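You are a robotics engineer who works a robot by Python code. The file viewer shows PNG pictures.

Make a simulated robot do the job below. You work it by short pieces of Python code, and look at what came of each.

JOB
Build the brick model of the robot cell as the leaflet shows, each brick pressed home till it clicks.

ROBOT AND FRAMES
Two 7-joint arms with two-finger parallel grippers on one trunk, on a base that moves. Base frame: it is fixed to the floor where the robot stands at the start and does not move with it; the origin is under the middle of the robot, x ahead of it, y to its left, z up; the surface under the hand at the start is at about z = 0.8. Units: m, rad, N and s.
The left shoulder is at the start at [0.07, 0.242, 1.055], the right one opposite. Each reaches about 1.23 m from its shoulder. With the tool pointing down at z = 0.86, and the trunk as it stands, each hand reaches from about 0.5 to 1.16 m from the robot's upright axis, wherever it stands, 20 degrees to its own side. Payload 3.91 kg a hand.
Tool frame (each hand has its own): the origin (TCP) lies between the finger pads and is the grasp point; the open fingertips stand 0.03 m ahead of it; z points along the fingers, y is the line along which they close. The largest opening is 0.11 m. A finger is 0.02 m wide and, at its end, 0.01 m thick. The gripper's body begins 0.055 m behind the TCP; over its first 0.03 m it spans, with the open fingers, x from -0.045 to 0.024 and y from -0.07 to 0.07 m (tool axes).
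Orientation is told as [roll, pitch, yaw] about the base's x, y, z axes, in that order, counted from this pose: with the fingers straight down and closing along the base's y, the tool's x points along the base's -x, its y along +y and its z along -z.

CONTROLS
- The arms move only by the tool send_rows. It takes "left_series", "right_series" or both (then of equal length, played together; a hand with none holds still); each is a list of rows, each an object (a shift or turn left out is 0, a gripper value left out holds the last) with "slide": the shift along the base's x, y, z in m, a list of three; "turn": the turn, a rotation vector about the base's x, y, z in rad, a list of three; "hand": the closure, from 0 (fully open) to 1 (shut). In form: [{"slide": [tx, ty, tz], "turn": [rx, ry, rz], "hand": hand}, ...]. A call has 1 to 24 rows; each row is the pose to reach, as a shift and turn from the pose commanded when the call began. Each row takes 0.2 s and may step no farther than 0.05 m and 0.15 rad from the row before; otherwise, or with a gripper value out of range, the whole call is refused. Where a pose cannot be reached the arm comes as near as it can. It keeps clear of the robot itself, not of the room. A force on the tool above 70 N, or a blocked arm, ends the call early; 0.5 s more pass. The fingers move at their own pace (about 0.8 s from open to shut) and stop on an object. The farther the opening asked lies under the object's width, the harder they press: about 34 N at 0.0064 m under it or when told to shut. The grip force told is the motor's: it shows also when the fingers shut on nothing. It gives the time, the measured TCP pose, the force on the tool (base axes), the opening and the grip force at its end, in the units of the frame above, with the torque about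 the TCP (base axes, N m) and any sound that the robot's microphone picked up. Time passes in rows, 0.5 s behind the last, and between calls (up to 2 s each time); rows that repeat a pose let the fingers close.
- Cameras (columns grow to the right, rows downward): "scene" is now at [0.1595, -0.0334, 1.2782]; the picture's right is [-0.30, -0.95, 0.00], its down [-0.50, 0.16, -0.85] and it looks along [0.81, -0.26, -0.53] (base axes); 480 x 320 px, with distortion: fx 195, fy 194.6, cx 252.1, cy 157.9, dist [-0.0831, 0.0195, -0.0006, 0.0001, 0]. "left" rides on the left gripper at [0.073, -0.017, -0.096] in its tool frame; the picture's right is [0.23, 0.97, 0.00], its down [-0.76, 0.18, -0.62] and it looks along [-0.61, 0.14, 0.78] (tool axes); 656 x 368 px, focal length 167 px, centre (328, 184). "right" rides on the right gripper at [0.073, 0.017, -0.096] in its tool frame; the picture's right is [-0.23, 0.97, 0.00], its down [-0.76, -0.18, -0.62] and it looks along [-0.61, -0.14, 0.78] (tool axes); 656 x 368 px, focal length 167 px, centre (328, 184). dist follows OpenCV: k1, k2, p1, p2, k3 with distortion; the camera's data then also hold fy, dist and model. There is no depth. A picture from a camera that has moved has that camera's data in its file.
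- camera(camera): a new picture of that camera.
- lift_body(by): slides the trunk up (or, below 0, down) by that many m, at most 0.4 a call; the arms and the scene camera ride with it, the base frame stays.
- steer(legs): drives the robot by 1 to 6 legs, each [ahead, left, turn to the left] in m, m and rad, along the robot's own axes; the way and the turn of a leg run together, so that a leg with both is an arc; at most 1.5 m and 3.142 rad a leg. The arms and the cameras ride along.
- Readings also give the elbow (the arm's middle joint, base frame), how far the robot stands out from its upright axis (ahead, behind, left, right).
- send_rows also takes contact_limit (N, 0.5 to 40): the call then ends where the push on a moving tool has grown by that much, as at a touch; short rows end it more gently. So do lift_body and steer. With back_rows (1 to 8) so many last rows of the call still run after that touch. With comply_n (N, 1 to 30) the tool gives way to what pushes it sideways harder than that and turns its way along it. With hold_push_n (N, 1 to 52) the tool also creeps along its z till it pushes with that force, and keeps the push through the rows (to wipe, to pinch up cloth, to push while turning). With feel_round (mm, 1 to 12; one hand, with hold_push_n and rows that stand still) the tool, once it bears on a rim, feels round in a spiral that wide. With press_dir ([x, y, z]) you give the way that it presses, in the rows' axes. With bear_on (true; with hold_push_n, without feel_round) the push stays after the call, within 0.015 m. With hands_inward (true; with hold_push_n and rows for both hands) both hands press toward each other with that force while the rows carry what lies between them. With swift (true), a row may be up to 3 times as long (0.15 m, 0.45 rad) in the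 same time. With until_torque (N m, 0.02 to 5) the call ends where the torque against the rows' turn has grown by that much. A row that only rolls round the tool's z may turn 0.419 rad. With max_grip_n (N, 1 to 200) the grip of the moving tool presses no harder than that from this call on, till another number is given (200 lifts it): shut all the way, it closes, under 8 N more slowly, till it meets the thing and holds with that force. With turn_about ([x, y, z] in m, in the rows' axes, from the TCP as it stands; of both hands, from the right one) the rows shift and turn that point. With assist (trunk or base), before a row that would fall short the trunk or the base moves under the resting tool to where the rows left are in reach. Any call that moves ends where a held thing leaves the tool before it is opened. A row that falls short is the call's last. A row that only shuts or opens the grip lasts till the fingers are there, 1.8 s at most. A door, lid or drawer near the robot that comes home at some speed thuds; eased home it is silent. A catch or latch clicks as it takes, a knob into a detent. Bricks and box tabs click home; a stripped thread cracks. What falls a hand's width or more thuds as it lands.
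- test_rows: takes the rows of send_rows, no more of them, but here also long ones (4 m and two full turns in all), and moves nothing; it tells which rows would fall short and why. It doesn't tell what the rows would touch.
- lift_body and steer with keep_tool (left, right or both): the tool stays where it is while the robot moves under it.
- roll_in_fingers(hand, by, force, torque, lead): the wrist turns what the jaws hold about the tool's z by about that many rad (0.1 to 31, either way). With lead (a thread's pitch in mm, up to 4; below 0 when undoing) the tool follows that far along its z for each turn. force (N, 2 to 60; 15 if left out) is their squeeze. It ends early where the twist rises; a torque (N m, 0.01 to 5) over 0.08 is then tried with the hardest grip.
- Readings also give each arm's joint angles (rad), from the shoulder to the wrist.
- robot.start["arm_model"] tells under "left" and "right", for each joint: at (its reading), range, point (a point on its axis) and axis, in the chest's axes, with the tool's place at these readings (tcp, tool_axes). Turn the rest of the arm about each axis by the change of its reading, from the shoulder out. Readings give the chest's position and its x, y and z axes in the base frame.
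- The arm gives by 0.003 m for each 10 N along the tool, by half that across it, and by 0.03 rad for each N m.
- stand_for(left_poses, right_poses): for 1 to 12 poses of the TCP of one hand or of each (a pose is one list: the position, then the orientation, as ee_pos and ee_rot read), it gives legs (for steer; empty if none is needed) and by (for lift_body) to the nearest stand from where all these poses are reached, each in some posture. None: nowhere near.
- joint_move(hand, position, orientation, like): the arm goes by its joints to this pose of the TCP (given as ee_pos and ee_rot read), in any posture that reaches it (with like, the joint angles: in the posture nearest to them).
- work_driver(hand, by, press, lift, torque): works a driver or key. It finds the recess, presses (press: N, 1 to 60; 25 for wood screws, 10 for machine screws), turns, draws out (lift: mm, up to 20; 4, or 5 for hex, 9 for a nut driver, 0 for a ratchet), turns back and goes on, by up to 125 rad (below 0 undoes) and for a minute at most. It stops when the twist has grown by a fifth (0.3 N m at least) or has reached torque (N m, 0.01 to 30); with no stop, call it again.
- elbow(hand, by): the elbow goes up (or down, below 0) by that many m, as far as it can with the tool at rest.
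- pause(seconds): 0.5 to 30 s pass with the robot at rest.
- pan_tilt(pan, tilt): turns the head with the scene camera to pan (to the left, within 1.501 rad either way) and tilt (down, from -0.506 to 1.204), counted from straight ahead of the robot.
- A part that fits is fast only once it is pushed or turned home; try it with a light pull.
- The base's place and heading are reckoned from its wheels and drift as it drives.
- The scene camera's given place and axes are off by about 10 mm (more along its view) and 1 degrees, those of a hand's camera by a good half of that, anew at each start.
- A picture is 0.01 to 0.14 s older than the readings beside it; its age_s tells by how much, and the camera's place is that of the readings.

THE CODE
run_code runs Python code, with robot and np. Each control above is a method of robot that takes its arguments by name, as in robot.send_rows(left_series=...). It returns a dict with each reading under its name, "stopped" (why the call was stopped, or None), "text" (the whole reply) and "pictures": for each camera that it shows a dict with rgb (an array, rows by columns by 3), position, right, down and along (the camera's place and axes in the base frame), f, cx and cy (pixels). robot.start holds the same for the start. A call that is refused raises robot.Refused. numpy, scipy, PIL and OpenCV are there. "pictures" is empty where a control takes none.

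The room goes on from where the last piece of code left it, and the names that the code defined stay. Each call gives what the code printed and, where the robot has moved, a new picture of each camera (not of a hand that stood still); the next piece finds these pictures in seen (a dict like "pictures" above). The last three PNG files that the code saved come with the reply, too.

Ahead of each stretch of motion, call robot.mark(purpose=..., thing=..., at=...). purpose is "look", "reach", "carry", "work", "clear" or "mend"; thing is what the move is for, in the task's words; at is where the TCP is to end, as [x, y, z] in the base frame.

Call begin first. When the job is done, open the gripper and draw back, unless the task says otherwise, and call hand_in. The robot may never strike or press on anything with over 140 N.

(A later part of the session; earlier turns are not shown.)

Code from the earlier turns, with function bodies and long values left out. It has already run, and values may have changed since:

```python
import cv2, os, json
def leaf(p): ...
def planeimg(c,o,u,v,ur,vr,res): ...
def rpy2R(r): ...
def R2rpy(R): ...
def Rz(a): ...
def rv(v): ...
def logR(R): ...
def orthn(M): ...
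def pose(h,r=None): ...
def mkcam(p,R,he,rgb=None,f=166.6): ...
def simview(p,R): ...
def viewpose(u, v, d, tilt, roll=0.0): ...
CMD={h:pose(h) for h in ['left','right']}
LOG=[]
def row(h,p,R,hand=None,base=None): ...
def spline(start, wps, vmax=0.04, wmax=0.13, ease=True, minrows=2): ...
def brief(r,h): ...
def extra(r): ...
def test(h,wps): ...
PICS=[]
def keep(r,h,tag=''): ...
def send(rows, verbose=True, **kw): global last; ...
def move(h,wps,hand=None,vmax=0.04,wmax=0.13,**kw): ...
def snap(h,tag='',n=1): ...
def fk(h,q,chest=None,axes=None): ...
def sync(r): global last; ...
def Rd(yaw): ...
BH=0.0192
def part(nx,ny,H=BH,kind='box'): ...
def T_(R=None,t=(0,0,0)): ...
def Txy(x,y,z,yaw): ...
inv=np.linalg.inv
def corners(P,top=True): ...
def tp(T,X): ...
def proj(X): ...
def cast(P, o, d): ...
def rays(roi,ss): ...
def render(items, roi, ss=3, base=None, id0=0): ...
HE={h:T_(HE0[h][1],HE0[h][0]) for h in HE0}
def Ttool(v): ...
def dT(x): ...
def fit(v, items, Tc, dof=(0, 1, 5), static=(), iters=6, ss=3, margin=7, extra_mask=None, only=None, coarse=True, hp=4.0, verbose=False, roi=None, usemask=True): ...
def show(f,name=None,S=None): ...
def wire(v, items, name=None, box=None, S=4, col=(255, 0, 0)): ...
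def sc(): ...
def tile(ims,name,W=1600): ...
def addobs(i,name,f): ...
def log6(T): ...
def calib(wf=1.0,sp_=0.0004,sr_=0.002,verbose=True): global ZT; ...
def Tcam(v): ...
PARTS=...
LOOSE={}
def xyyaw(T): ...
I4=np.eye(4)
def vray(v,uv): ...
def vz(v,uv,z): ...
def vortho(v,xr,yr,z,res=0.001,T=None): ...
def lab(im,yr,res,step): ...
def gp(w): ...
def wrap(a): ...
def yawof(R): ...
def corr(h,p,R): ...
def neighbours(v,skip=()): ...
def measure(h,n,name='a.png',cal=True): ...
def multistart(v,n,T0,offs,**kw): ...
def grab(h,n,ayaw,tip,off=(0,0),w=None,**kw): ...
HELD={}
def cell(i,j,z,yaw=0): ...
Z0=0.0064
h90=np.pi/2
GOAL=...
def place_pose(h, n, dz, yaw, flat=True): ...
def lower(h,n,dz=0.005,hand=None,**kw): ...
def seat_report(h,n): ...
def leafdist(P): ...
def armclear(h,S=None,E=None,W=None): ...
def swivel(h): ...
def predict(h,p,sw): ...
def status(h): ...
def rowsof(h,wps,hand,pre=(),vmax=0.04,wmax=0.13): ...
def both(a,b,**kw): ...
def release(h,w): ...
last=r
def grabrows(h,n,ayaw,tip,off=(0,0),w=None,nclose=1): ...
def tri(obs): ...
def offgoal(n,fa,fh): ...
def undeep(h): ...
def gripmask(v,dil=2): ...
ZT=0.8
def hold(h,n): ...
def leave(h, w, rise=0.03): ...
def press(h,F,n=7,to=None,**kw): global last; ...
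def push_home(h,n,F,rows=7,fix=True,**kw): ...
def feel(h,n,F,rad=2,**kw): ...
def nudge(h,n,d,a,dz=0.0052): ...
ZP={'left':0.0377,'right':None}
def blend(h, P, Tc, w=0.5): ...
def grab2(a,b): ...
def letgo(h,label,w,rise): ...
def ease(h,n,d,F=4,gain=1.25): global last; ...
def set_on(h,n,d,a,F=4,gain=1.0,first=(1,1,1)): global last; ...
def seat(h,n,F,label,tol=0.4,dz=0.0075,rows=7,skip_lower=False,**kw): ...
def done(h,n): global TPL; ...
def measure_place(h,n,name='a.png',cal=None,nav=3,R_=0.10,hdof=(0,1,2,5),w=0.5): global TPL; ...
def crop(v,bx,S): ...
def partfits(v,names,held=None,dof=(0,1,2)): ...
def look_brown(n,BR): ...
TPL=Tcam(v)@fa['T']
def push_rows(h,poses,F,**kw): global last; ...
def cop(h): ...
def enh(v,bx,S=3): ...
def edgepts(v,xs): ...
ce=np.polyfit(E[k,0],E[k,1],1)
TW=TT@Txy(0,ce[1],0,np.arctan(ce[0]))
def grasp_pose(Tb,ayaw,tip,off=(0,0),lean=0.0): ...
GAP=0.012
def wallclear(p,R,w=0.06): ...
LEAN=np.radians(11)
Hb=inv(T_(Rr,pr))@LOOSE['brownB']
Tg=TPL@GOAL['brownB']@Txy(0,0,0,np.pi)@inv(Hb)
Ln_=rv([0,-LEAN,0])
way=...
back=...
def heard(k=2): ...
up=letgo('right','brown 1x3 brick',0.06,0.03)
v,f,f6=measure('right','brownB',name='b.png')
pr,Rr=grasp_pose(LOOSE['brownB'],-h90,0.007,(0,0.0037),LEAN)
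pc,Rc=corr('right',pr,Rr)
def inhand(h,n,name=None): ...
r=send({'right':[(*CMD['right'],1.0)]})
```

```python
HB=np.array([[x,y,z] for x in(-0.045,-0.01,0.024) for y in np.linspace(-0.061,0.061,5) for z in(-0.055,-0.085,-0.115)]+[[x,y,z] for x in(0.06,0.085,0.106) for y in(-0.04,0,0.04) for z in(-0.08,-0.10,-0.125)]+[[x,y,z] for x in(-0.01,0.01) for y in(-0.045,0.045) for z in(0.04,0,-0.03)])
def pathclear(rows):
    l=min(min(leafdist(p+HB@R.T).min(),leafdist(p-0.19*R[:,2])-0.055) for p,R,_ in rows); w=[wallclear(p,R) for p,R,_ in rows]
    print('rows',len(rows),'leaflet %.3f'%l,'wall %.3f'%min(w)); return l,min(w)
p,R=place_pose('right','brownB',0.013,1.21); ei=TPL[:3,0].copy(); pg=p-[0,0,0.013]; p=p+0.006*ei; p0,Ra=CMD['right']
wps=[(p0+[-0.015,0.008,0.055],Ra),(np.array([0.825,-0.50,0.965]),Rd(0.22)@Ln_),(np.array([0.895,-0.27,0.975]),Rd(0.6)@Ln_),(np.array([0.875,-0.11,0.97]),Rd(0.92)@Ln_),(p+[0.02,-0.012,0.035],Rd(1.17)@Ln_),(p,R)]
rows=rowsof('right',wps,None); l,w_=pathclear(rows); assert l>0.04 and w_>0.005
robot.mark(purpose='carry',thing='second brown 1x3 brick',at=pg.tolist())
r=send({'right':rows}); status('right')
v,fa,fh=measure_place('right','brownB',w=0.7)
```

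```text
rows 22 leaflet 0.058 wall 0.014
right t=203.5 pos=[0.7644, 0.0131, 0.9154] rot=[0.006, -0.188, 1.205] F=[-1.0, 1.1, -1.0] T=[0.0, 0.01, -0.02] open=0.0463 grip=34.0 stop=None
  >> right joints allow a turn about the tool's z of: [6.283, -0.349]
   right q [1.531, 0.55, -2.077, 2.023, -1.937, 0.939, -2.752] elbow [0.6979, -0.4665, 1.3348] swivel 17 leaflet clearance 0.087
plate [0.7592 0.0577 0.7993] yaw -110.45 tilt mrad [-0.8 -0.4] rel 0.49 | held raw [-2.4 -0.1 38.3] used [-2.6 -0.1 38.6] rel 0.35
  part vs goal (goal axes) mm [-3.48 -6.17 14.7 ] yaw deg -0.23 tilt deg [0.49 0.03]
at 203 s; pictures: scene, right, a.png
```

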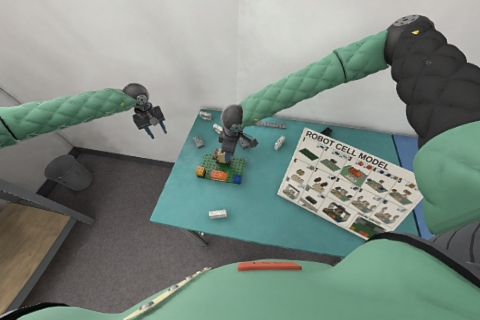

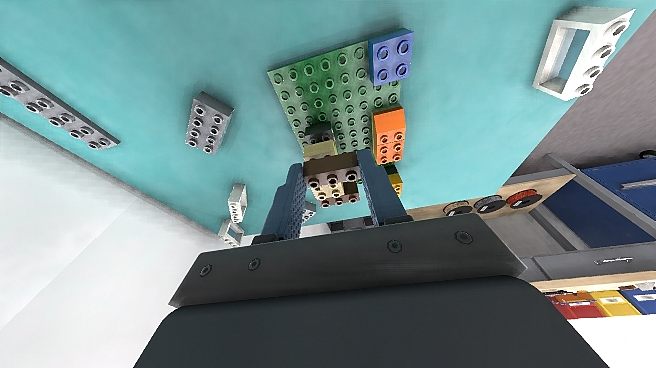

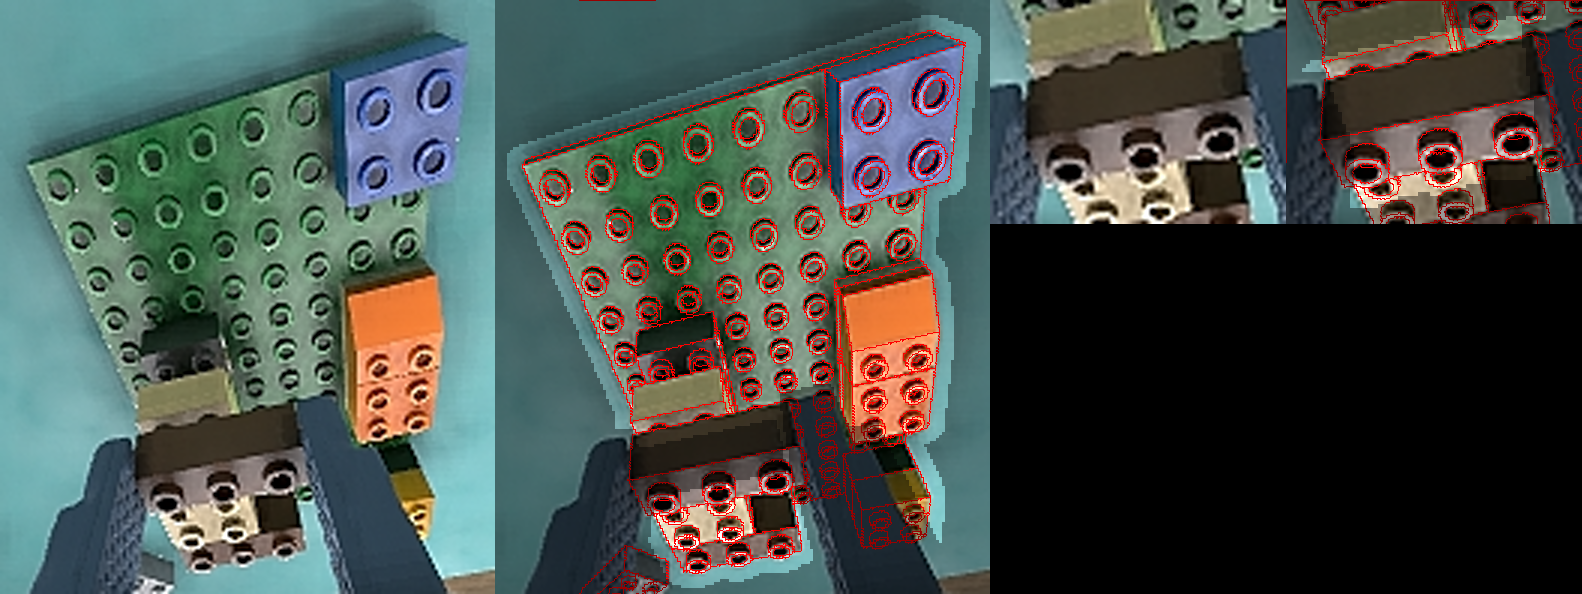

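```python
robot.mark(purpose='work',thing='second brown 1x3 brick',at=pg.tolist())
Tg=TPL@GOAL['brownB']@T_(rv([0,0.008,0]),(0,-0.0008,0.007))@Txy(0,0,0,np.pi)@inv(HELD['right'])
pc,Rc=corr('right',Tg[:3,3],Tg[:3,:3]); p0,Ra=CMD['right']
r=send({'right':[(np.r_[(0.7*pc+0.3*p0)[:2],0.5*(p0[2]+pc[2])],Rc,None),(pc,Rc,None)]})
v,fa,fh=measure_place('right','brownB',w=0.7,name=None); d,a=offgoal('brownB',fa,fh)
dd=d.copy(); dd[1]+=(d[2]-2.9)*0.19
r=set_on('right','brownB',dd,a,F=5,first=(1,1,1,1)); cop('right')
v,fa,fh=measure_place('right','brownB',w=0.7,name=None)
```

```text
right t=204.1 pos=[0.7709, 0.0178, 0.9079] rot=[0.004, -0.188, 1.202] F=[0.5, 0.1, -0.2] T=[0.02, 0.01, -0.02] open=0.0463 grip=33.8 stop=None
  >> right joints allow a turn about the tool's z of: [6.283, -0.349]
plate [0.7606 0.0587 0.7997] yaw -110.64 tilt mrad [-3.4  0.3] rel 0.49 | held raw [-2.4 -0.1 38.4] used [-2.5 -0.1 38.6] rel 0.34
  part vs goal (goal axes) mm [ 0.38 -0.86  6.73] yaw deg -0.19 tilt deg [0.53 0.05]
  set on: F [0.5, 0.6, 2.0] T [0.02, 0.03, 0.04] z 0.9031 None False
  centre of push from the brick centre (i,j) mm [ 19.4 -22.3] force (i,j,z) [-0.7  0.3  2. ]
plate [0.7607 0.0569 0.7997] yaw -110.63 tilt mrad [-1.7 -0.3] rel 0.48 | held raw [-2.5 -0.1 38.5] used [-2.5 -0.1 38.6] rel 0.34
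  part vs goal (goal axes) mm [0.06 1.28 1.98] yaw deg -0.27 tilt deg [0.54 0.05]
at 205 s; pictures: scene, right
```

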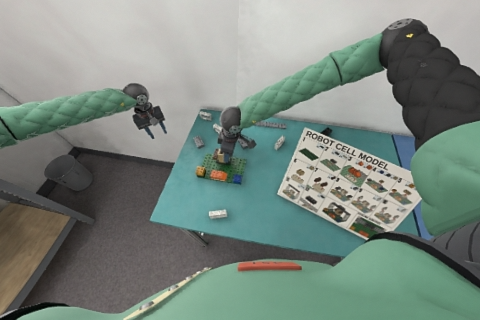

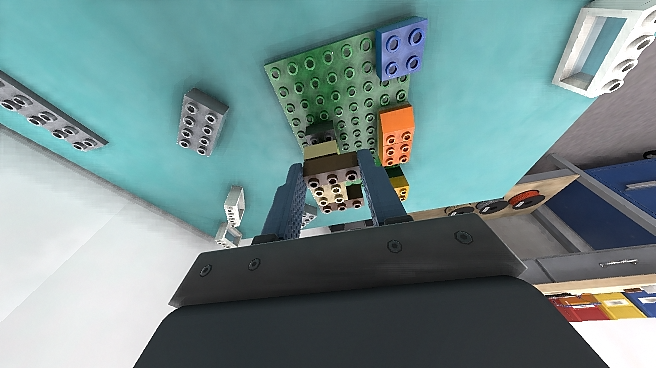

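```python
ZP['right']=0.0371; HELD['right']=HE['right']@blend('right',PARTS['brownB'],fh['T'],1.0)
r=push_rows('right',[CMD['right']]*6,12); cop('right')
v,fa,fh=measure_place('right','brownB',w=1.0,name=None)
```

```text
right t=206.6 pos=[0.7718, 0.02, 0.9005] rot=[0.0, -0.187, 1.204] F=[-1.7, -1.3, 11.4] T=[-0.03, -0.16, 0.0] open=0.0463 grip=33.9 stop=None ['heard: click']
  centre of push from the brick centre (i,j) mm [ 0.1 17.7] force (i,j,z) [ 1.8 -1.1 11.4]
plate [0.761  0.0587 0.7999] yaw -110.63 tilt mrad [-1.3  0.4] rel 0.49 | held raw [-2.  -0.1 37.9] used [-1.5  0.  37.1] rel 0.38
  part vs goal (goal axes) mm [-0.13 -0.12  0.42] yaw deg -0.37 tilt deg [0.19 0.06]
at 207 s; pictures: scene, right
```

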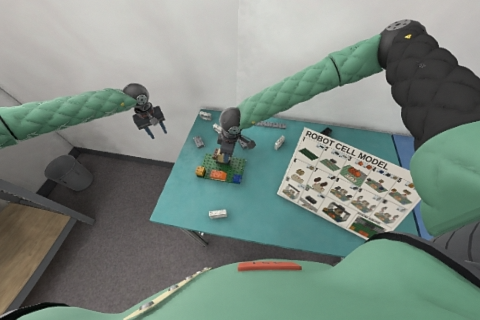

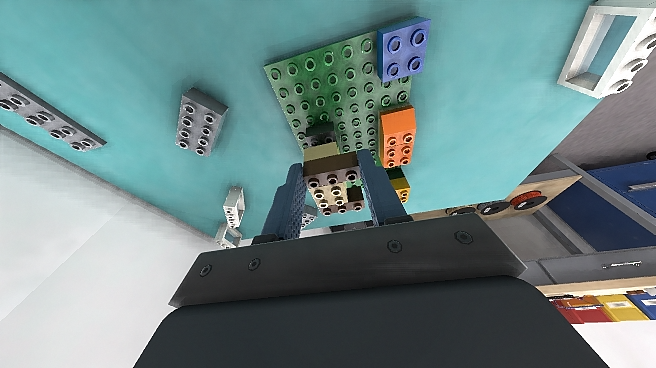

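```python
done('right','brownB')
GOAL['grayB']=cell(0.5,5.5,Z0,h90); GOAL['grayA']=cell(10.5,5.5,Z0,h90)
up=letgo('right','second brown 1x3 brick',0.06,0.032)
pr,Rr=grasp_pose(LOOSE['grayA'],0,0.009); pl,Rl=grasp_pose(LOOSE['grayB'],0,0.009)
b=rowsof('right',[up,(np.array([0.84,-0.03,0.93]),Rd(0.65)),(pr+[0,0,0.034],Rr)],lambda s:gp(0.06) if s<1.3 else gp(0.048),vmax=0.03); pathclear(b)
a=rowsof('left',[(pl+[0.003,0.03,0.06],Rl),(pl+[0,0,0.034],Rl)],gp(0.048),pre=hold('left',3),vmax=0.03)
robot.mark(purpose='reach',thing='two grey 2x4 bricks',at=pl.tolist())
r=both(a,b); status('right'); heard(2)
v,f,f6=measure('left','grayB',name=None); v2,f2,f6=measure('right','grayA',name=None)
outs=[]
for w in PICS[::-1]:
    if w['tag'] in [o[0] for o in outs]: continue
    for n in['winC','winB']:
        Tc=inv(Tcam(w))@LOOSE[n]; q=proj(tp(Tc,corners(PARTS[n]))); o=inv(Tc)[:3,3]
        if q.min()>3 and q[:,0].max()<652 and q[:,1].max()<200 and np.linalg.norm(o)<0.24 and abs(o[1])>0.08 and not gripmask(w)[q[:,1].astype(int),q[:,0].astype(int)].any():
            bx=(int(q[:,0].min()-3),int(q[:,1].min()-3),int(q[:,0].max()+3),int(q[:,1].max()+3)); S=max(2,int(380/max(bx[2]-bx[0],bx[3]-bx[1])))
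            im=np.hstack([crop(w,bx,S),wire(w,[(PARTS[n],Tc)],box=bx,S=S)]); cv2.putText(im,'%s %+.2f'%(n,o[1]),(3,14),0,0.5,(255,255,0),1); outs.append((w['tag'],im))
print([o[0] for o in outs]); tile([o[1] for o in outs[:6]],'a.png',1600)
```

```text
rows 10 leaflet 0.134 wall 0.142
left t=211.5 pos=[0.923, 0.1493, 0.8743] rot=[-0.008, 0.008, 0.325] F=[-0.3, -0.7, 0.2] T=[0.02, -0.01, 0.01] open=0.0484 grip=0.0 stop=None
right t=211.5 pos=[0.8812, -0.0557, 0.8724] rot=[0.004, 0.001, 0.302] F=[0.1, -0.1, -0.2] T=[0.0, 0.02, 0.01] open=0.0486 grip=0.0 stop=None
  >> left joints allow a turn about the tool's z of: [1.222, -4.887] | right joints allow a turn about the tool's z of: [5.934, -0.698]
   right q [1.48, 0.539, -2.037, 1.726, -1.754, 1.073, -2.187] elbow [0.7013, -0.4611, 1.3121] swivel 18 leaflet clearance 0.084
heard: []
grayB at [0.9246 0.1535 0.8   ] yaw 18.5 moved [0.6 2.6] -0.3 rel 0.46 | free z [0.9246 0.1535 0.8   ] 18.5 rel 0.46
grayA at [ 0.8816 -0.0583  0.8   ] yaw 17.3 moved [0.5 0.9] -0.1 rel 0.56 | free z [ 0.8816 -0.0583  0.8   ] 17.3 rel 0.56
['pick_grayA', 'pick_grayB']
at 212 s; pictures: scene, right, left, a.png
```

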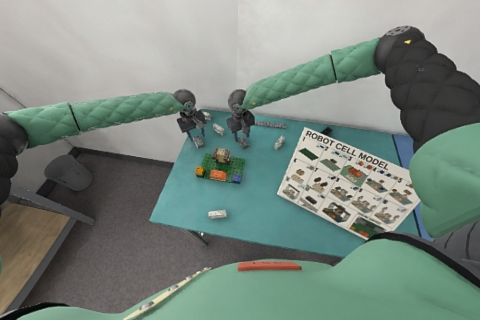

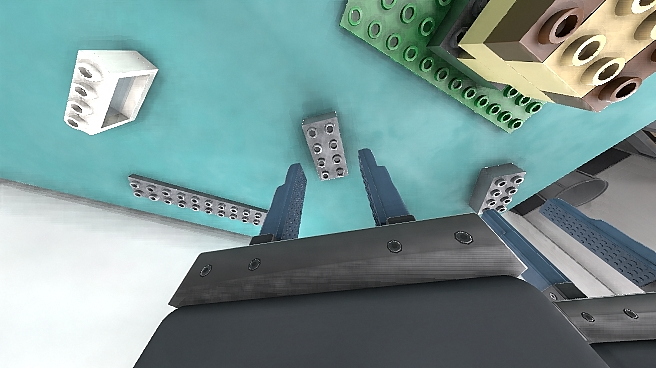

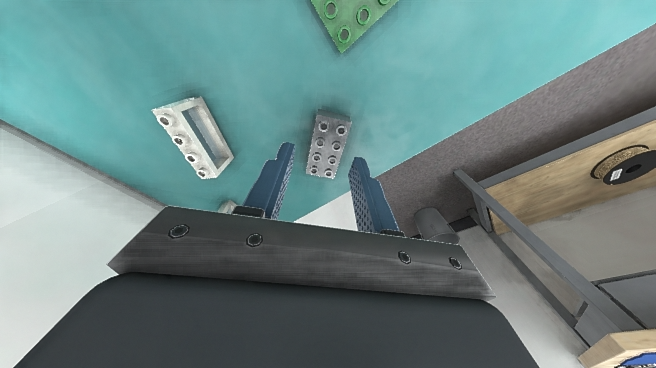

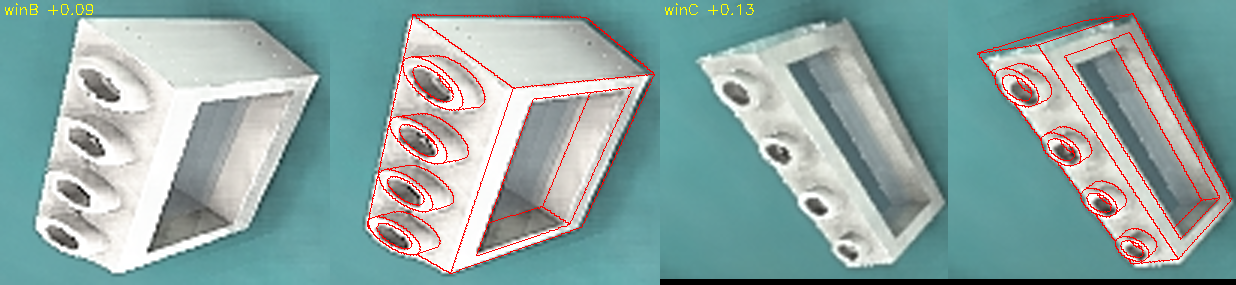

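```python
r=grab2(grabrows('left','grayB',0,0.009),grabrows('right','grayA',0,0.0085))
inhand('left','grayB'); inhand('right','grayA'); status('right')
p,R=place_pose('left','grayB',0.013,-0.36); p0,Ra=CMD['left']
robot.mark(purpose='carry',thing='left grey 2x4 brick',at=(p-[0,0,0.013]).tolist())
r=move('left',[(p0+[-0.006,0,0.035],Ra),(p+[0.02,0.008,0.016],Rd(-0.25)),(p,R)],vmax=0.025)
v,fa,fh=measure_place('left','grayB')
```

```text
left t=213.7 pos=[0.9239, 0.1548, 0.8398] rot=[-0.003, 0.0, 0.327] F=[0.4, 0.5, 1.0] T=[0.02, 0.01, 0.04] open=0.0303 grip=33.9 stop=None
right t=213.7 pos=[0.8799, -0.0578, 0.8386] rot=[0.004, 0.001, 0.302] F=[0.7, 0.4, 0.5] T=[0.0, 0.0, -0.04] open=0.0303 grip=34.0 stop=None
  >> left joints allow a turn about the tool's z of: [1.222, -5.411] | right joints allow a turn about the tool's z of: [5.411, -0.698]
grayB in hand mm [-0.5  0.3 39.1] z by reading 39.8 yaw deg -0.08 rel 0.51
grayA in hand mm [-1.2 -0.  39.2] z by reading 39.4 yaw deg 0.01 rel 0.58
   right q [1.438, 0.527, -2.046, 1.688, -1.782, 1.045, -2.194] elbow [0.6984, -0.4551, 1.2917] swivel 18 leaflet clearance 0.062
left t=215.9 pos=[0.816, 0.1217, 0.8597] rot=[-0.008, 0.006, -0.362] F=[0.0, -0.1, -0.1] T=[0.01, 0.01, -0.03] open=0.0303 grip=34.1 stop=None
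  >> left joints allow a turn about the tool's z of: [0.873, -5.934]
plate [0.7614 0.0571 0.7997] yaw -110.51 tilt mrad [ 3.6 -2.5] rel 0.48 | held raw [-0.5  0.3 39.1] used [-0.7  0.4 39.5] rel 0.49
  part vs goal (goal axes) mm [-3.08 -0.33 14.19] yaw deg -0.12 tilt deg [0.1  0.35]
at 216 s; pictures: scene, right, left, a.png
```

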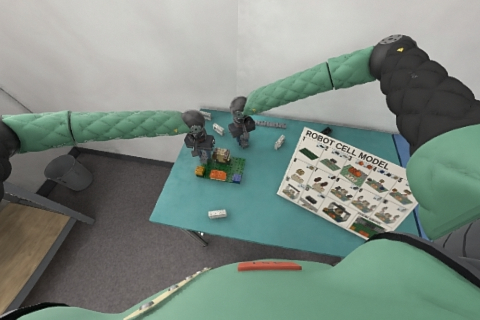

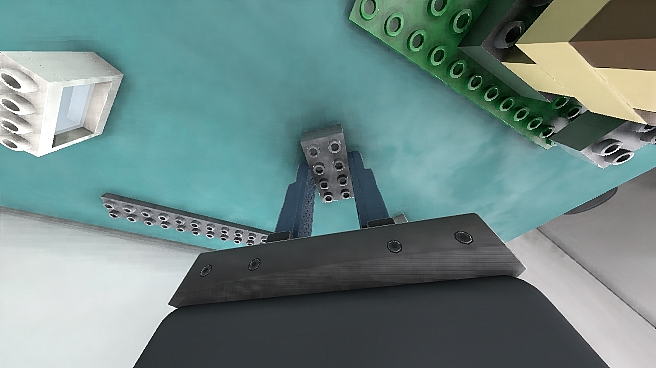

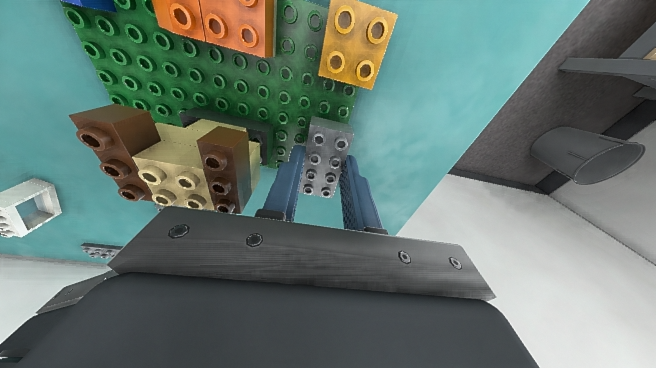

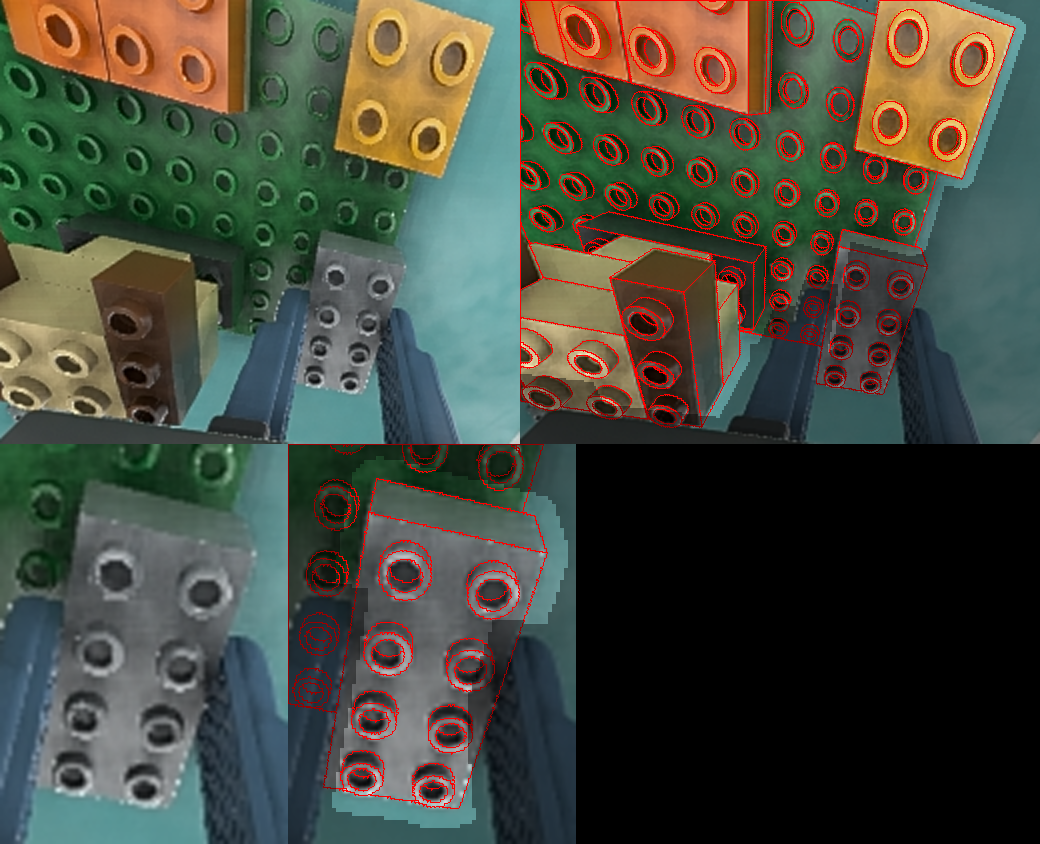

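```python
n0=len(LOG); seat('left','grayB',38,'left grey 2x4 brick'); heard(len(LOG)-n0)
```

```text
left t=216.7 pos=[0.8193, 0.1203, 0.8544] rot=[-0.008, 0.004, -0.362] F=[0.0, -0.2, 0.0] T=[0.0, 0.02, -0.01] open=0.0303 grip=34.2 stop=None
  >> left joints allow a turn about the tool's z of: [0.873, -5.934]
plate [0.7612 0.0571 0.8001] yaw -110.57 tilt mrad [ 3.  -2.7] rel 0.49 | held raw [-0.5  0.3 39.1] used [-0.7  0.4 39.5] rel 0.50
  part vs goal (goal axes) mm [ 0.71 -0.32  8.39] yaw deg -0.07 tilt deg [0.02 0.37]
  set on: F [0.6, 0.4, 0.4] T [0.03, -0.01, 0.02] z 0.8502 None False
plate [0.7612 0.0574 0.8005] yaw -110.56 tilt mrad [ 2.4 -3. ] rel 0.50 | held raw [-0.6  0.3 39.2] used [-0.8  0.4 39.5] rel 0.48
  part vs goal (goal axes) mm [-0.11 -0.19  3.76] yaw deg -0.04 tilt deg [0.04 0.4 ]
left t=219.3 pos=[0.8199, 0.1194, 0.8447] rot=[-0.006, 0.006, -0.362] F=[-7.5, 5.3, 39.7] T=[0.19, 0.15, 0.02] open=0.0303 grip=34.3 stop=None
  >> heard: click
plate [0.7621 0.0557 0.7994] yaw -110.60 tilt mrad [ 4.8 -2.6] rel 0.50 | held raw [-0.3  0.3 38.8] used [-0.7  0.3 39.3] rel 0.48
  part vs goal (goal axes) mm [ 0.07  0.   -0.25] yaw deg 0.03 tilt deg [0.04 0.21]
SEATED
heard: ['heard: click']
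at 219 s; pictures: scene, left, a.png
```

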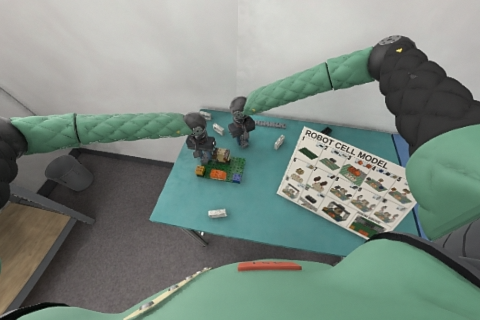

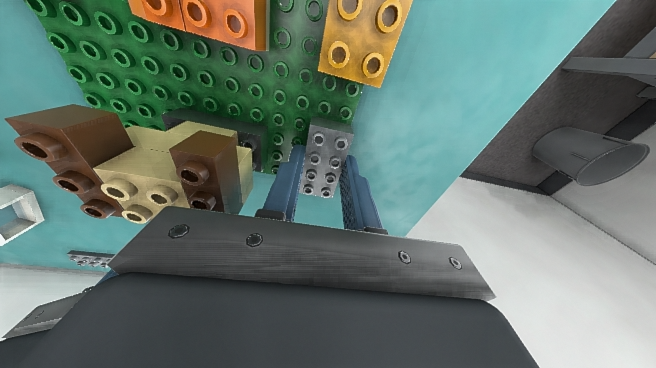

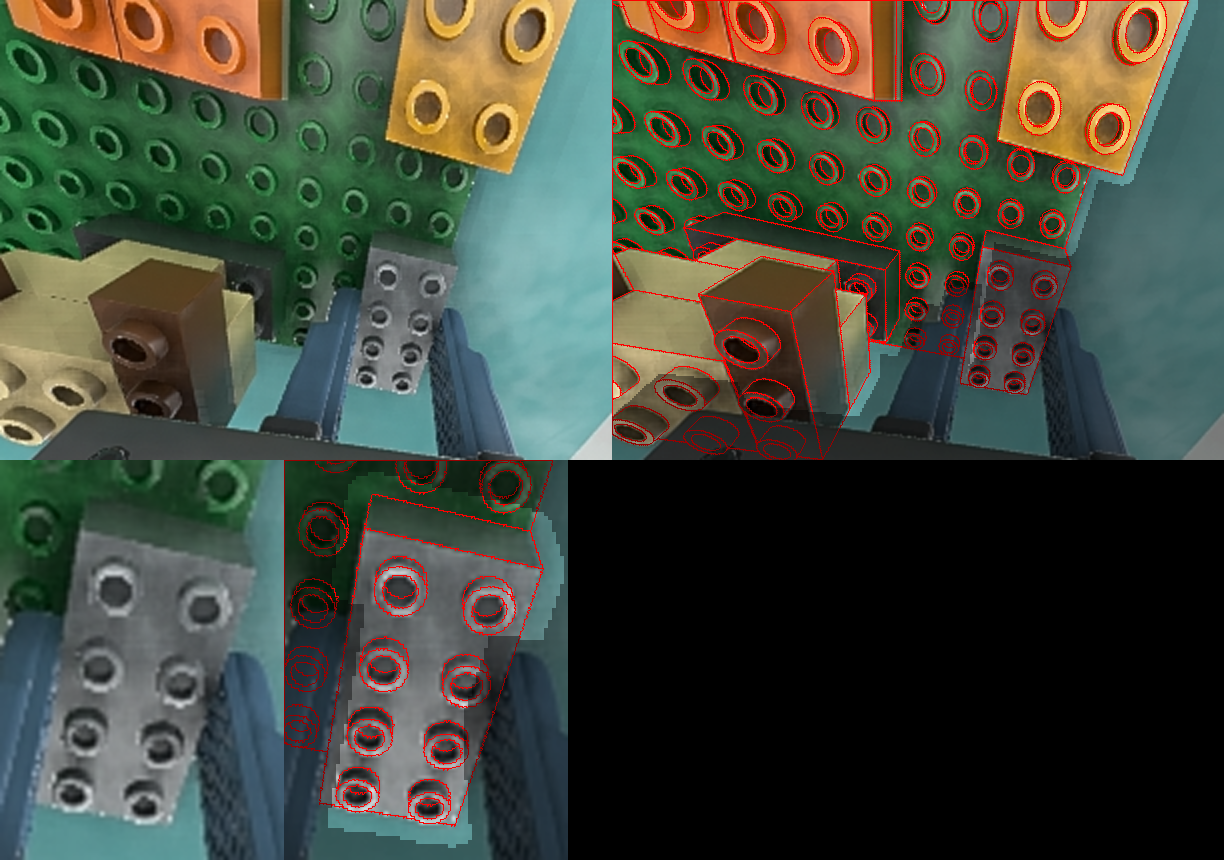

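```python
GOAL.update(winD=cell(0,5.5,Z0+BH,h90),winB=cell(11,5.5,Z0+BH,h90),winA=cell(0,5.5,Z0+3*BH,h90),winC=cell(11,5.5,Z0+3*BH,h90))
pl,Rl=grasp_pose(LOOSE['winD'],-h90,0.009); print(pl,yawof(Rl),wallclear(pl,Rl,0.078)); print(test('left',[(pl+[0,0,0.05],Rl),(pl,Rl)]))
up=letgo('left','left grey 2x4 brick',0.043,0.034)
a=rowsof('left',[up,(np.array([0.95,0.135,0.915]),Rd(-0.43)),(pl+[-0.006,0.002,0.048],Rl)],lambda s:gp(0.043) if s<1.3 else gp(0.078),vmax=0.035); pathclear(a)
p,R=place_pose('right','grayA',0.013,-0.36); p0,Ra=CMD['right']
b=rowsof('right',[(p0+[-0.006,0,0.035],Ra),(p+[0.018,-0.012,0.018],Rd(-0.25)),(p,R)],None,pre=hold('right',1),vmax=0.025); pathclear(b)
robot.mark(purpose='carry',thing='right grey 2x4 brick',at=(p-[0,0,0.013]).tolist())
r=both(a,b); status('right'); status('left'); heard(2)
v,f,f6=measure('left','winD',name='b.png')
v,fa,fh=measure_place('right','grayA')
```

```text
[1.08756131 0.10579762 0.839     ] -0.5173793835746744 0.0254
every row is in reach
rows 11 leaflet 0.297 wall 0.032
rows 10 leaflet 0.132 wall 0.141
left t=224.1 pos=[1.0804, 0.1067, 0.8872] rot=[-0.005, 0.011, -0.517] F=[0.8, 0.2, -0.1] T=[0.01, -0.01, 0.0] open=0.0782 grip=0.0 stop=None
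right t=224.1 pos=[0.7618, -0.0256, 0.8588] rot=[0.012, 0.003, -0.361] F=[-0.5, -0.7, -0.6] T=[0.0, 0.01, 0.0] open=0.0303 grip=34.2 stop=None
  >> left joints allow a turn about the tool's z of: [0.0, -5.934] | right joints allow a turn about the tool's z of: [5.061, -1.745]
   right q [1.389, 0.569, -2.005, 1.953, -1.951, 1.138, -1.274] elbow [0.6852, -0.4745, 1.2728] swivel 12 leaflet clearance 0.033
   left q [1.342, 0.356, -1.749, 1.15, -1.667, 1.25, -2.833] elbow [0.7216, 0.4302, 1.2488] swivel 6 leaflet clearance 0.466
heard: []
winD at [1.0901 0.109  0.8   ] yaw 60.3 moved [2.6 3.2] -0.0 rel 0.37 | free z [1.0901 0.1091 0.8   ] 60.3 rel 0.37
plate [0.7633 0.0568 0.7993] yaw -110.53 tilt mrad [2.1 4.2] rel 0.54 | held raw [-1.4  0.  39.4] used [-1.4  0.  39.4] rel 0.53
  part vs goal (goal axes) mm [-3.23  2.71 13.33] yaw deg -0.10 tilt deg [ 0.08 -0.72]
at 224 s; pictures: scene, right, left, b.png, a.png
```

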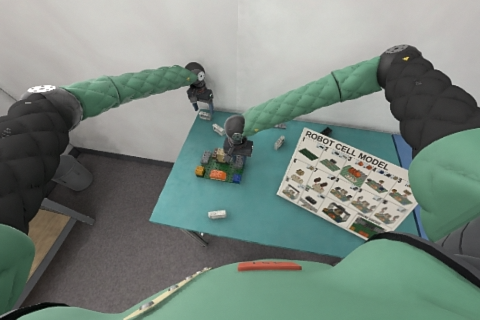

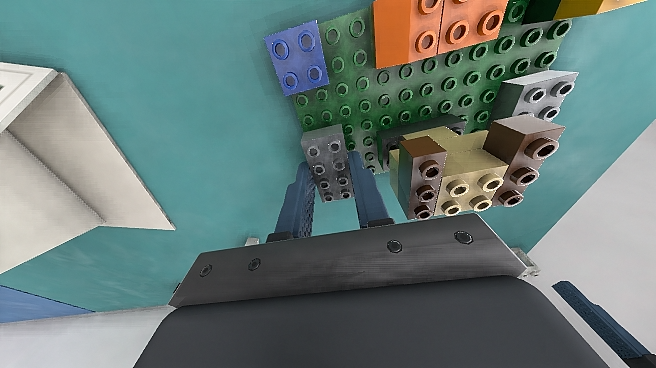

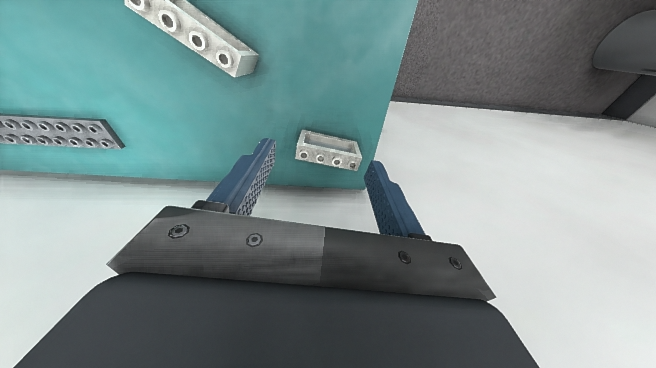

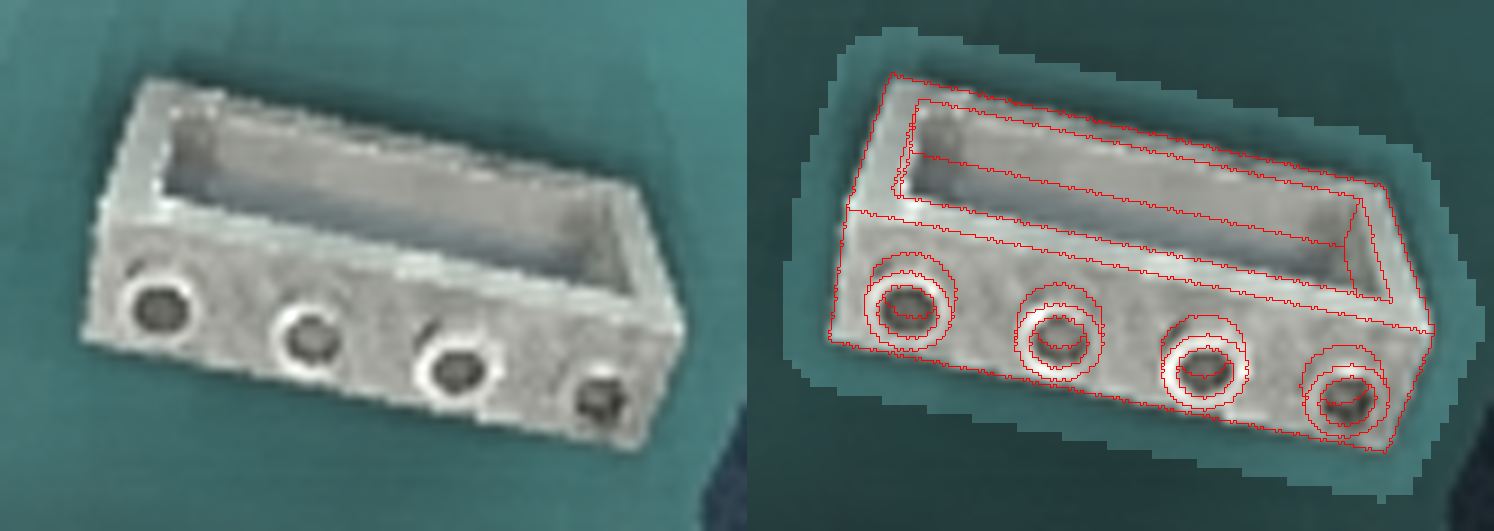

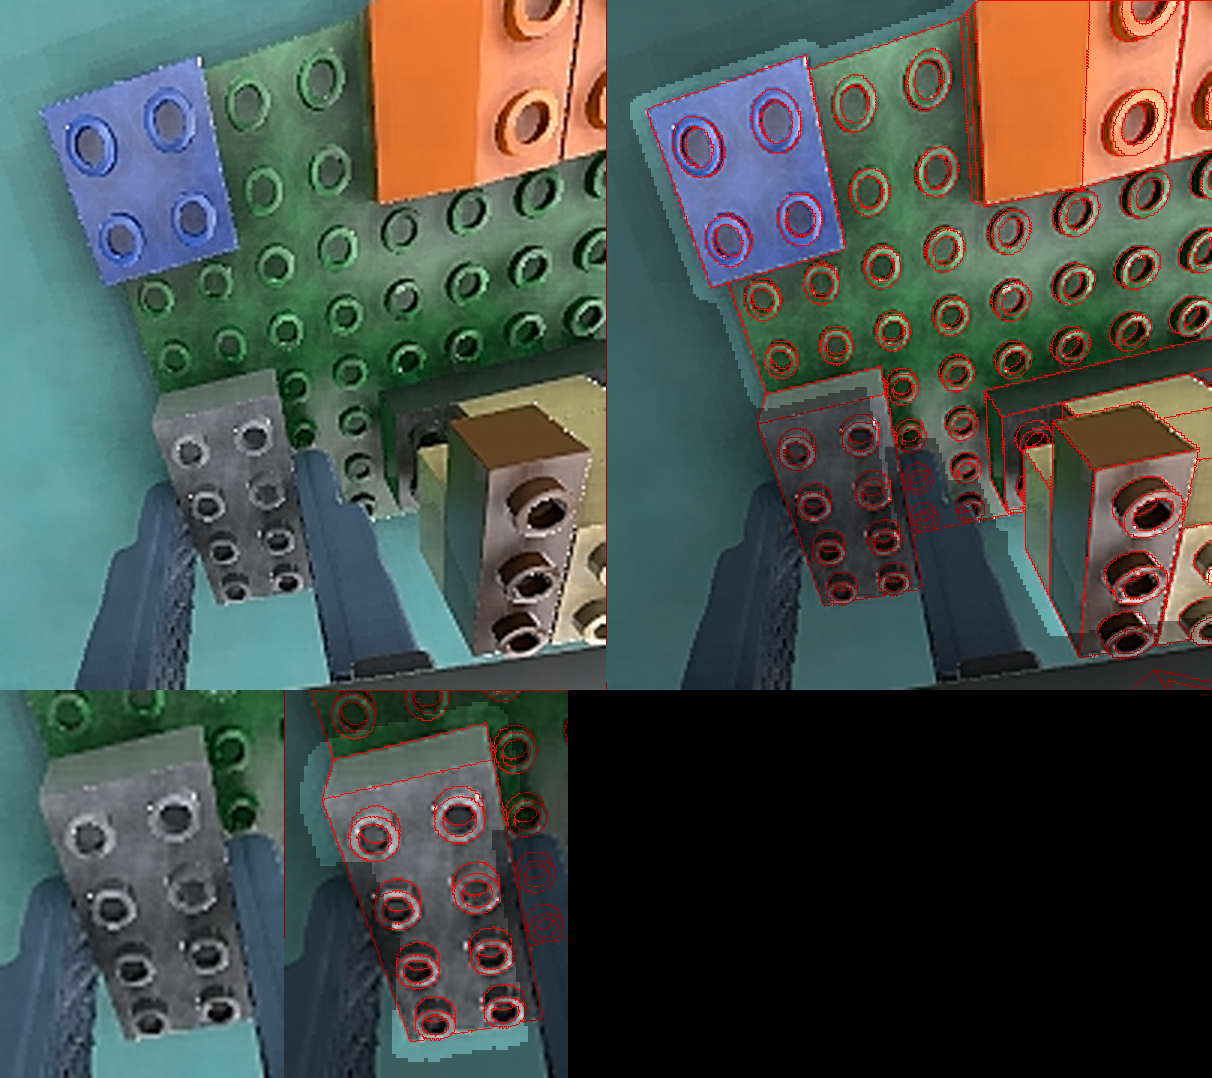

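```python
import inspect
for n in ['winA','winD','beam','black4']:
    print(n,{k:(v if not hasattr(v,'shape') or v.size<10 else v.shape) for k,v in PARTS[n].items()})
print({n:(LOOSE[n][:3,3].round(4).tolist(),round(np.degrees(xyyaw(LOOSE[n])[2]),1)) for n in LOOSE})
```

```text
winA {'nx': 4, 'ny': 1, 'H': 0.0384, 'kind': 'window'}
winD {'nx': 4, 'ny': 1, 'H': 0.0384, 'kind': 'window'}
beam {'nx': 12, 'ny': 2, 'H': 0.0064, 'kind': 'box'}
black4 {'nx': 4, 'ny': 2, 'H': 0.0192, 'kind': 'box'}
{'winA': ([0.5475, 0.0918, 0.8], np.float64(86.4)), 'winB': ([0.8397, -0.2283, 0.8], np.float64(-46.4)), 'winC': ([0.9753, 0.0461, 0.8], np.float64(38.6)), 'winD': ([1.0901, 0.109, 0.8], np.float64(60.3)), 'beam': ([0.9796, -0.2063, 0.8], np.float64(70.3)), 'black4': ([0.8629, -0.4799, 0.8], np.float64(-60.9))}
at 224 s; pictures: none, as the robot has not moved
```

```python
ok=seat('right','grayA',38,'right grey 2x4 brick'); heard(3); status('right')
```

```text
right t=224.9 pos=[0.7652, -0.0296, 0.8529] rot=[-0.003, 0.003, -0.362] F=[-0.4, -0.7, -0.4] T=[-0.01, 0.0, 0.02] open=0.0303 grip=34.0 stop=None
  >> right joints allow a turn about the tool's z of: [5.061, -1.745]
plate [0.7646 0.0561 0.7995] yaw -110.58 tilt mrad [4.1 6.7] rel 0.55 | held raw [-1.4 -0.  39.4] used [-1.4 -0.  39.4] rel 0.54
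  part vs goal (goal axes) mm [-0.01 -0.23  7.09] yaw deg -0.09 tilt deg [ 0.03 -0.04]
right t=226.5 pos=[0.7652, -0.0295, 0.8449] rot=[-0.005, 0.002, -0.362] F=[-5.4, -5.1, 39.0] T=[-0.21, 0.12, -0.02] open=0.0303 grip=33.9 stop=None
  >> heard: click
plate [0.7647 0.056  0.799 ] yaw -110.68 tilt mrad [3.9 4.9] rel 0.55 | held raw [-1.3 -0.1 39.1] used [-1.4 -0.1 39.3] rel 0.54
  part vs goal (goal axes) mm [-0.02 -0.1  -0.19] yaw deg -0.07 tilt deg [-0.05  0.18]
SEATED
heard: ['heard: click']
   right q [1.374, 0.56, -2.011, 1.92, -1.953, 1.136, -1.292] elbow [0.6849, -0.4701, 1.2654] swivel 12 leaflet clearance 0.024
at 227 s; pictures: scene, right, a.png
```

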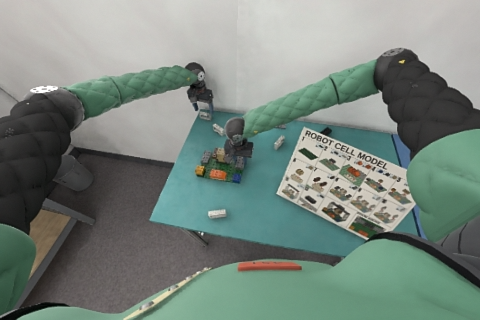

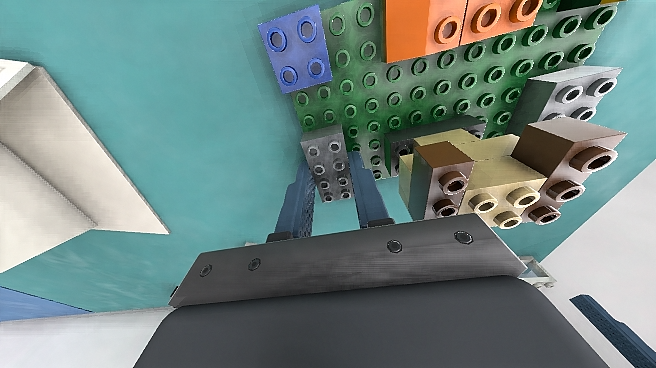

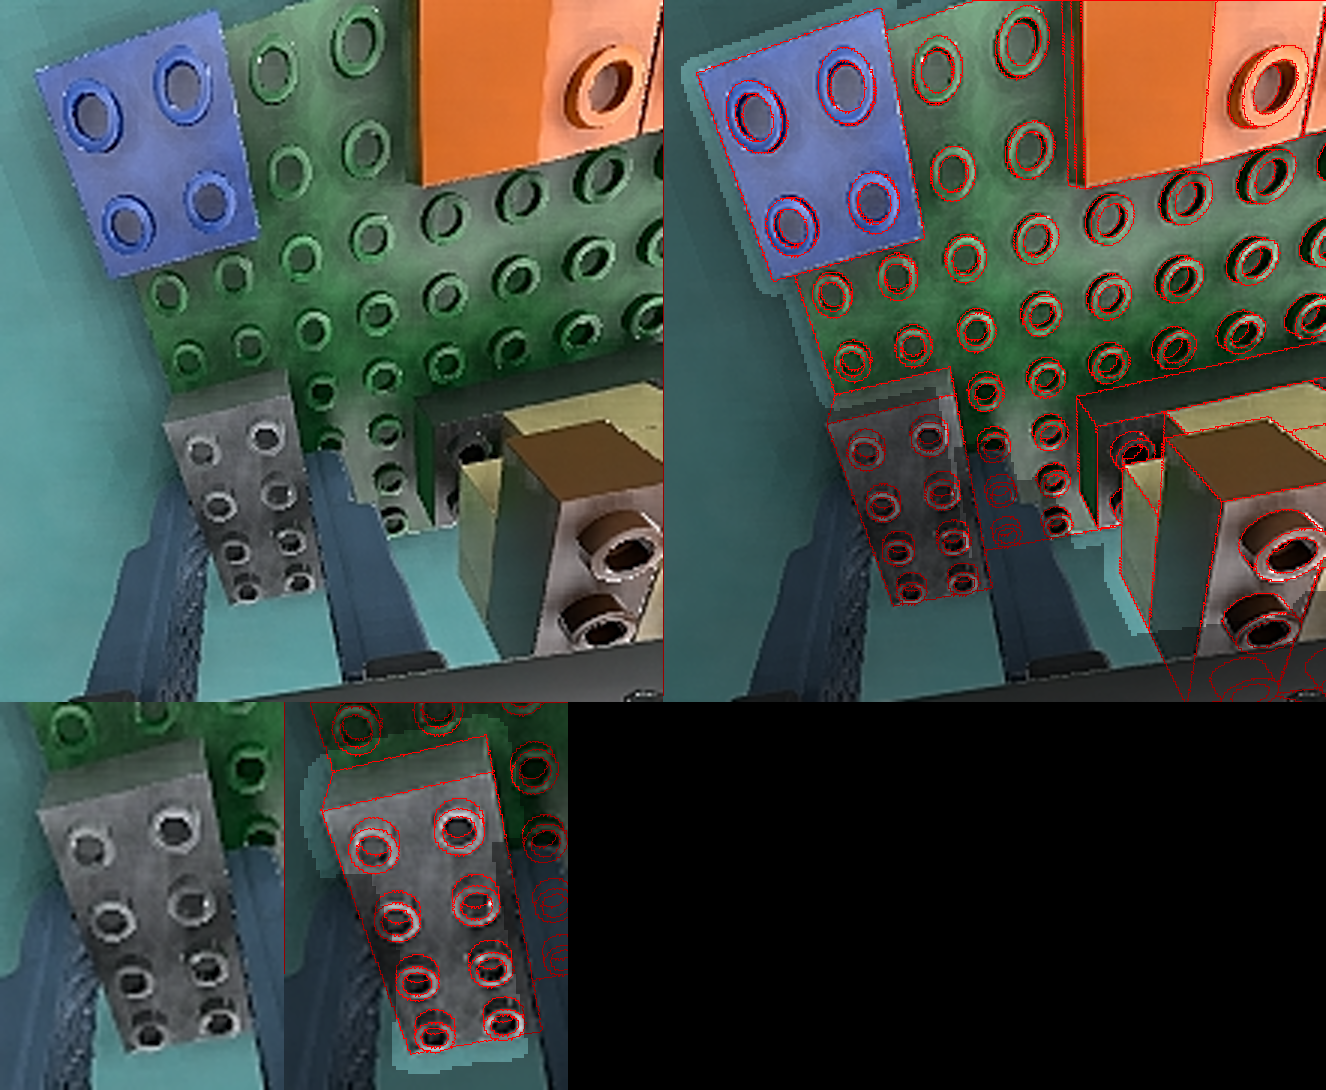

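```python
pB,RB=grasp_pose(LOOSE['winB'],-h90,0.009); print(pB,yawof(RB))
hB=pB+[0,0,0.048]
p0,R0=CMD['right']
wps=[(p0+[0,0,0.06],R0),(np.array([0.80,-0.11,0.935]),Rd(-1.1)),(np.array([0.835,-0.21,0.915]),Rd(-2.1)),(hB,RB)]
print(test('right',wps))
rows=rowsof('right',wps,0.3); pathclear(rows)
pD,RD=grasp_pose(LOOSE['winD'],-h90,0.009); print(pD,yawof(RD),wallclear(pD,RD,0.078)); print(test('left',[(pD,RD)]))
status('left')
```

```text
[ 0.83972855 -0.22827776  0.839     ] -2.3807412042581824
every row is in reach
rows 20 leaflet 0.075 wall 0.112
[1.0903075  0.10921944 0.83899888] -0.8755008377105453 0.0095
left hand would fall short: row 1 (row 1: joint 7 at its end (1 is at the shoulder); short by 0.032 m and 0.227 rad; another posture of the arm reaches the last pose; with assist the robot looks for a place from which the rows are in reach)
   left q [1.339, 0.351, -1.749, 1.133, -1.663, 1.25, -2.843] elbow [0.7222, 0.4239, 1.2463] swivel 6 leaflet clearance 0.467
at 227 s; pictures: scene
```

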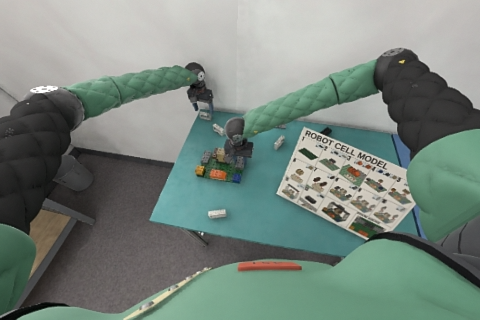

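```python
R0=np.diag([-1.,1.,-1.])
def usedglobals():
    s=set()
    for k,f in list(globals().items()):
        if inspect.isfunction(f) and f.__globals__ is globals():
            def walk(c):
                s.update(c.co_names)
                for x in c.co_consts:
                    if hasattr(x,'co_names'): walk(x)
            walk(f.__code__)
    return sorted(k for k in s if k in globals() and not inspect.isfunction(globals()[k]) and not inspect.ismodule(globals()[k]))
print(usedglobals())
pB,RB=grasp_pose(LOOSE['winB'],-h90,0.009); print(pB,yawof(RB))
pD,RD=grasp_pose(LOOSE['winD'],-h90,0.009); print(pD,yawof(RD),wallclear(pD,RD,0.078)); print(test('left',[(pD,RD)]))
print(pose('right')[0],yawof(pose('right')[1]))
```

```text
['ALL', 'AM', 'ASM', 'BIAS', 'BODY', 'CMD', 'CX', 'CY', 'DEEP', 'DR', 'FING', 'FOC', 'FP', 'G', 'GAP', 'GOAL', 'HB', 'HE', 'HE0', 'HELD', 'HEm', 'HEn', 'I4', 'LF0', 'LH', 'LOG', 'LOOSE', 'LW', 'Ln', 'Lo', 'Lu', 'Lv', 'NC', 'NPRE', 'OBS', 'PARTS', 'PICS', 'PL', 'PchipInterpolator', 'R0', 'Rot', 'Slerp', 'T', 'TPL', 'TT', 'TW', 'Tpl', 'ZP', 'ZT', '_rc', 'c_', 'inv', 'last', 'leafimg', 'mask', 'robot', 'v', 'x']
[ 0.83972855 -0.22827776  0.839     ] -2.3807412042581824
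[1.0901181  0.10904252 0.839     ] -0.5178584639577932 0.0242
every row is in reach
[ 0.7652 -0.0295  0.8449] -0.36198999992333286
at 227 s; pictures: scene
```

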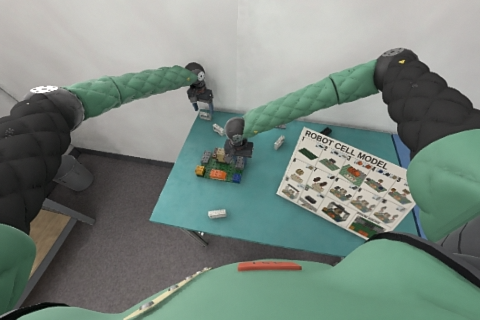

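```python
up=letgo('right','right grey 2x4 brick',0.042,0.055)
robot.mark(purpose='reach',thing='window frames (one for each hand)',at=pD.tolist())
wps=[up,(np.array([0.80,-0.11,0.935]),Rd(-1.1)),(np.array([0.835,-0.21,0.915]),Rd(-2.1)),(pB+[0,0,0.048],RB)]
rr=rowsof('right',wps,lambda s: gp(0.042) if s<1.3 else gp(0.078)); pathclear(rr)
rl=grabrows('left','winD',-h90,0.009)
rl=[(*CMD['left'],None)]*(len(rr)-len(rl))+rl
r=both(rl,rr); heard(2)
f=inhand('left','winD','a.png'); v,f1,f6=measure('right','winB','b.png'); status('right')
```

```text
rows 19 leaflet 0.063 wall 0.112
left t=233.1 pos=[1.0897, 0.1094, 0.8379] rot=[0.001, -0.007, -0.518] F=[0.6, 0.2, 0.1] T=[-0.01, 0.02, 0.02] open=0.0627 grip=33.8 stop=None
right t=233.1 pos=[0.8399, -0.2229, 0.8892] rot=[0.001, -0.001, -2.38] F=[0.0, 0.2, -0.6] T=[-0.01, -0.05, 0.03] open=0.0786 grip=0.0 stop=None
  >> left joints allow a turn about the tool's z of: [0.0, -5.934] | right joints allow a turn about the tool's z of: [2.793, -3.316]
heard: []
winD in hand mm [ 0.4  0.4 38.7] z by reading 37.9 yaw deg -0.43 rel 0.43
winB at [ 0.8391 -0.2283  0.8   ] yaw -46.0 moved [-0.6 -0. ] 0.4 rel 0.41 | free z [ 0.8391 -0.2283  0.8   ] -46.1 rel 0.41
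   right q [1.333, 0.894, -1.829, 1.888, -1.878, 1.204, 0.316] elbow [0.5752, -0.6117, 1.2742] swivel 10 leaflet clearance 0.047
at 233 s; pictures: scene, right, left, a.png, b.png
```

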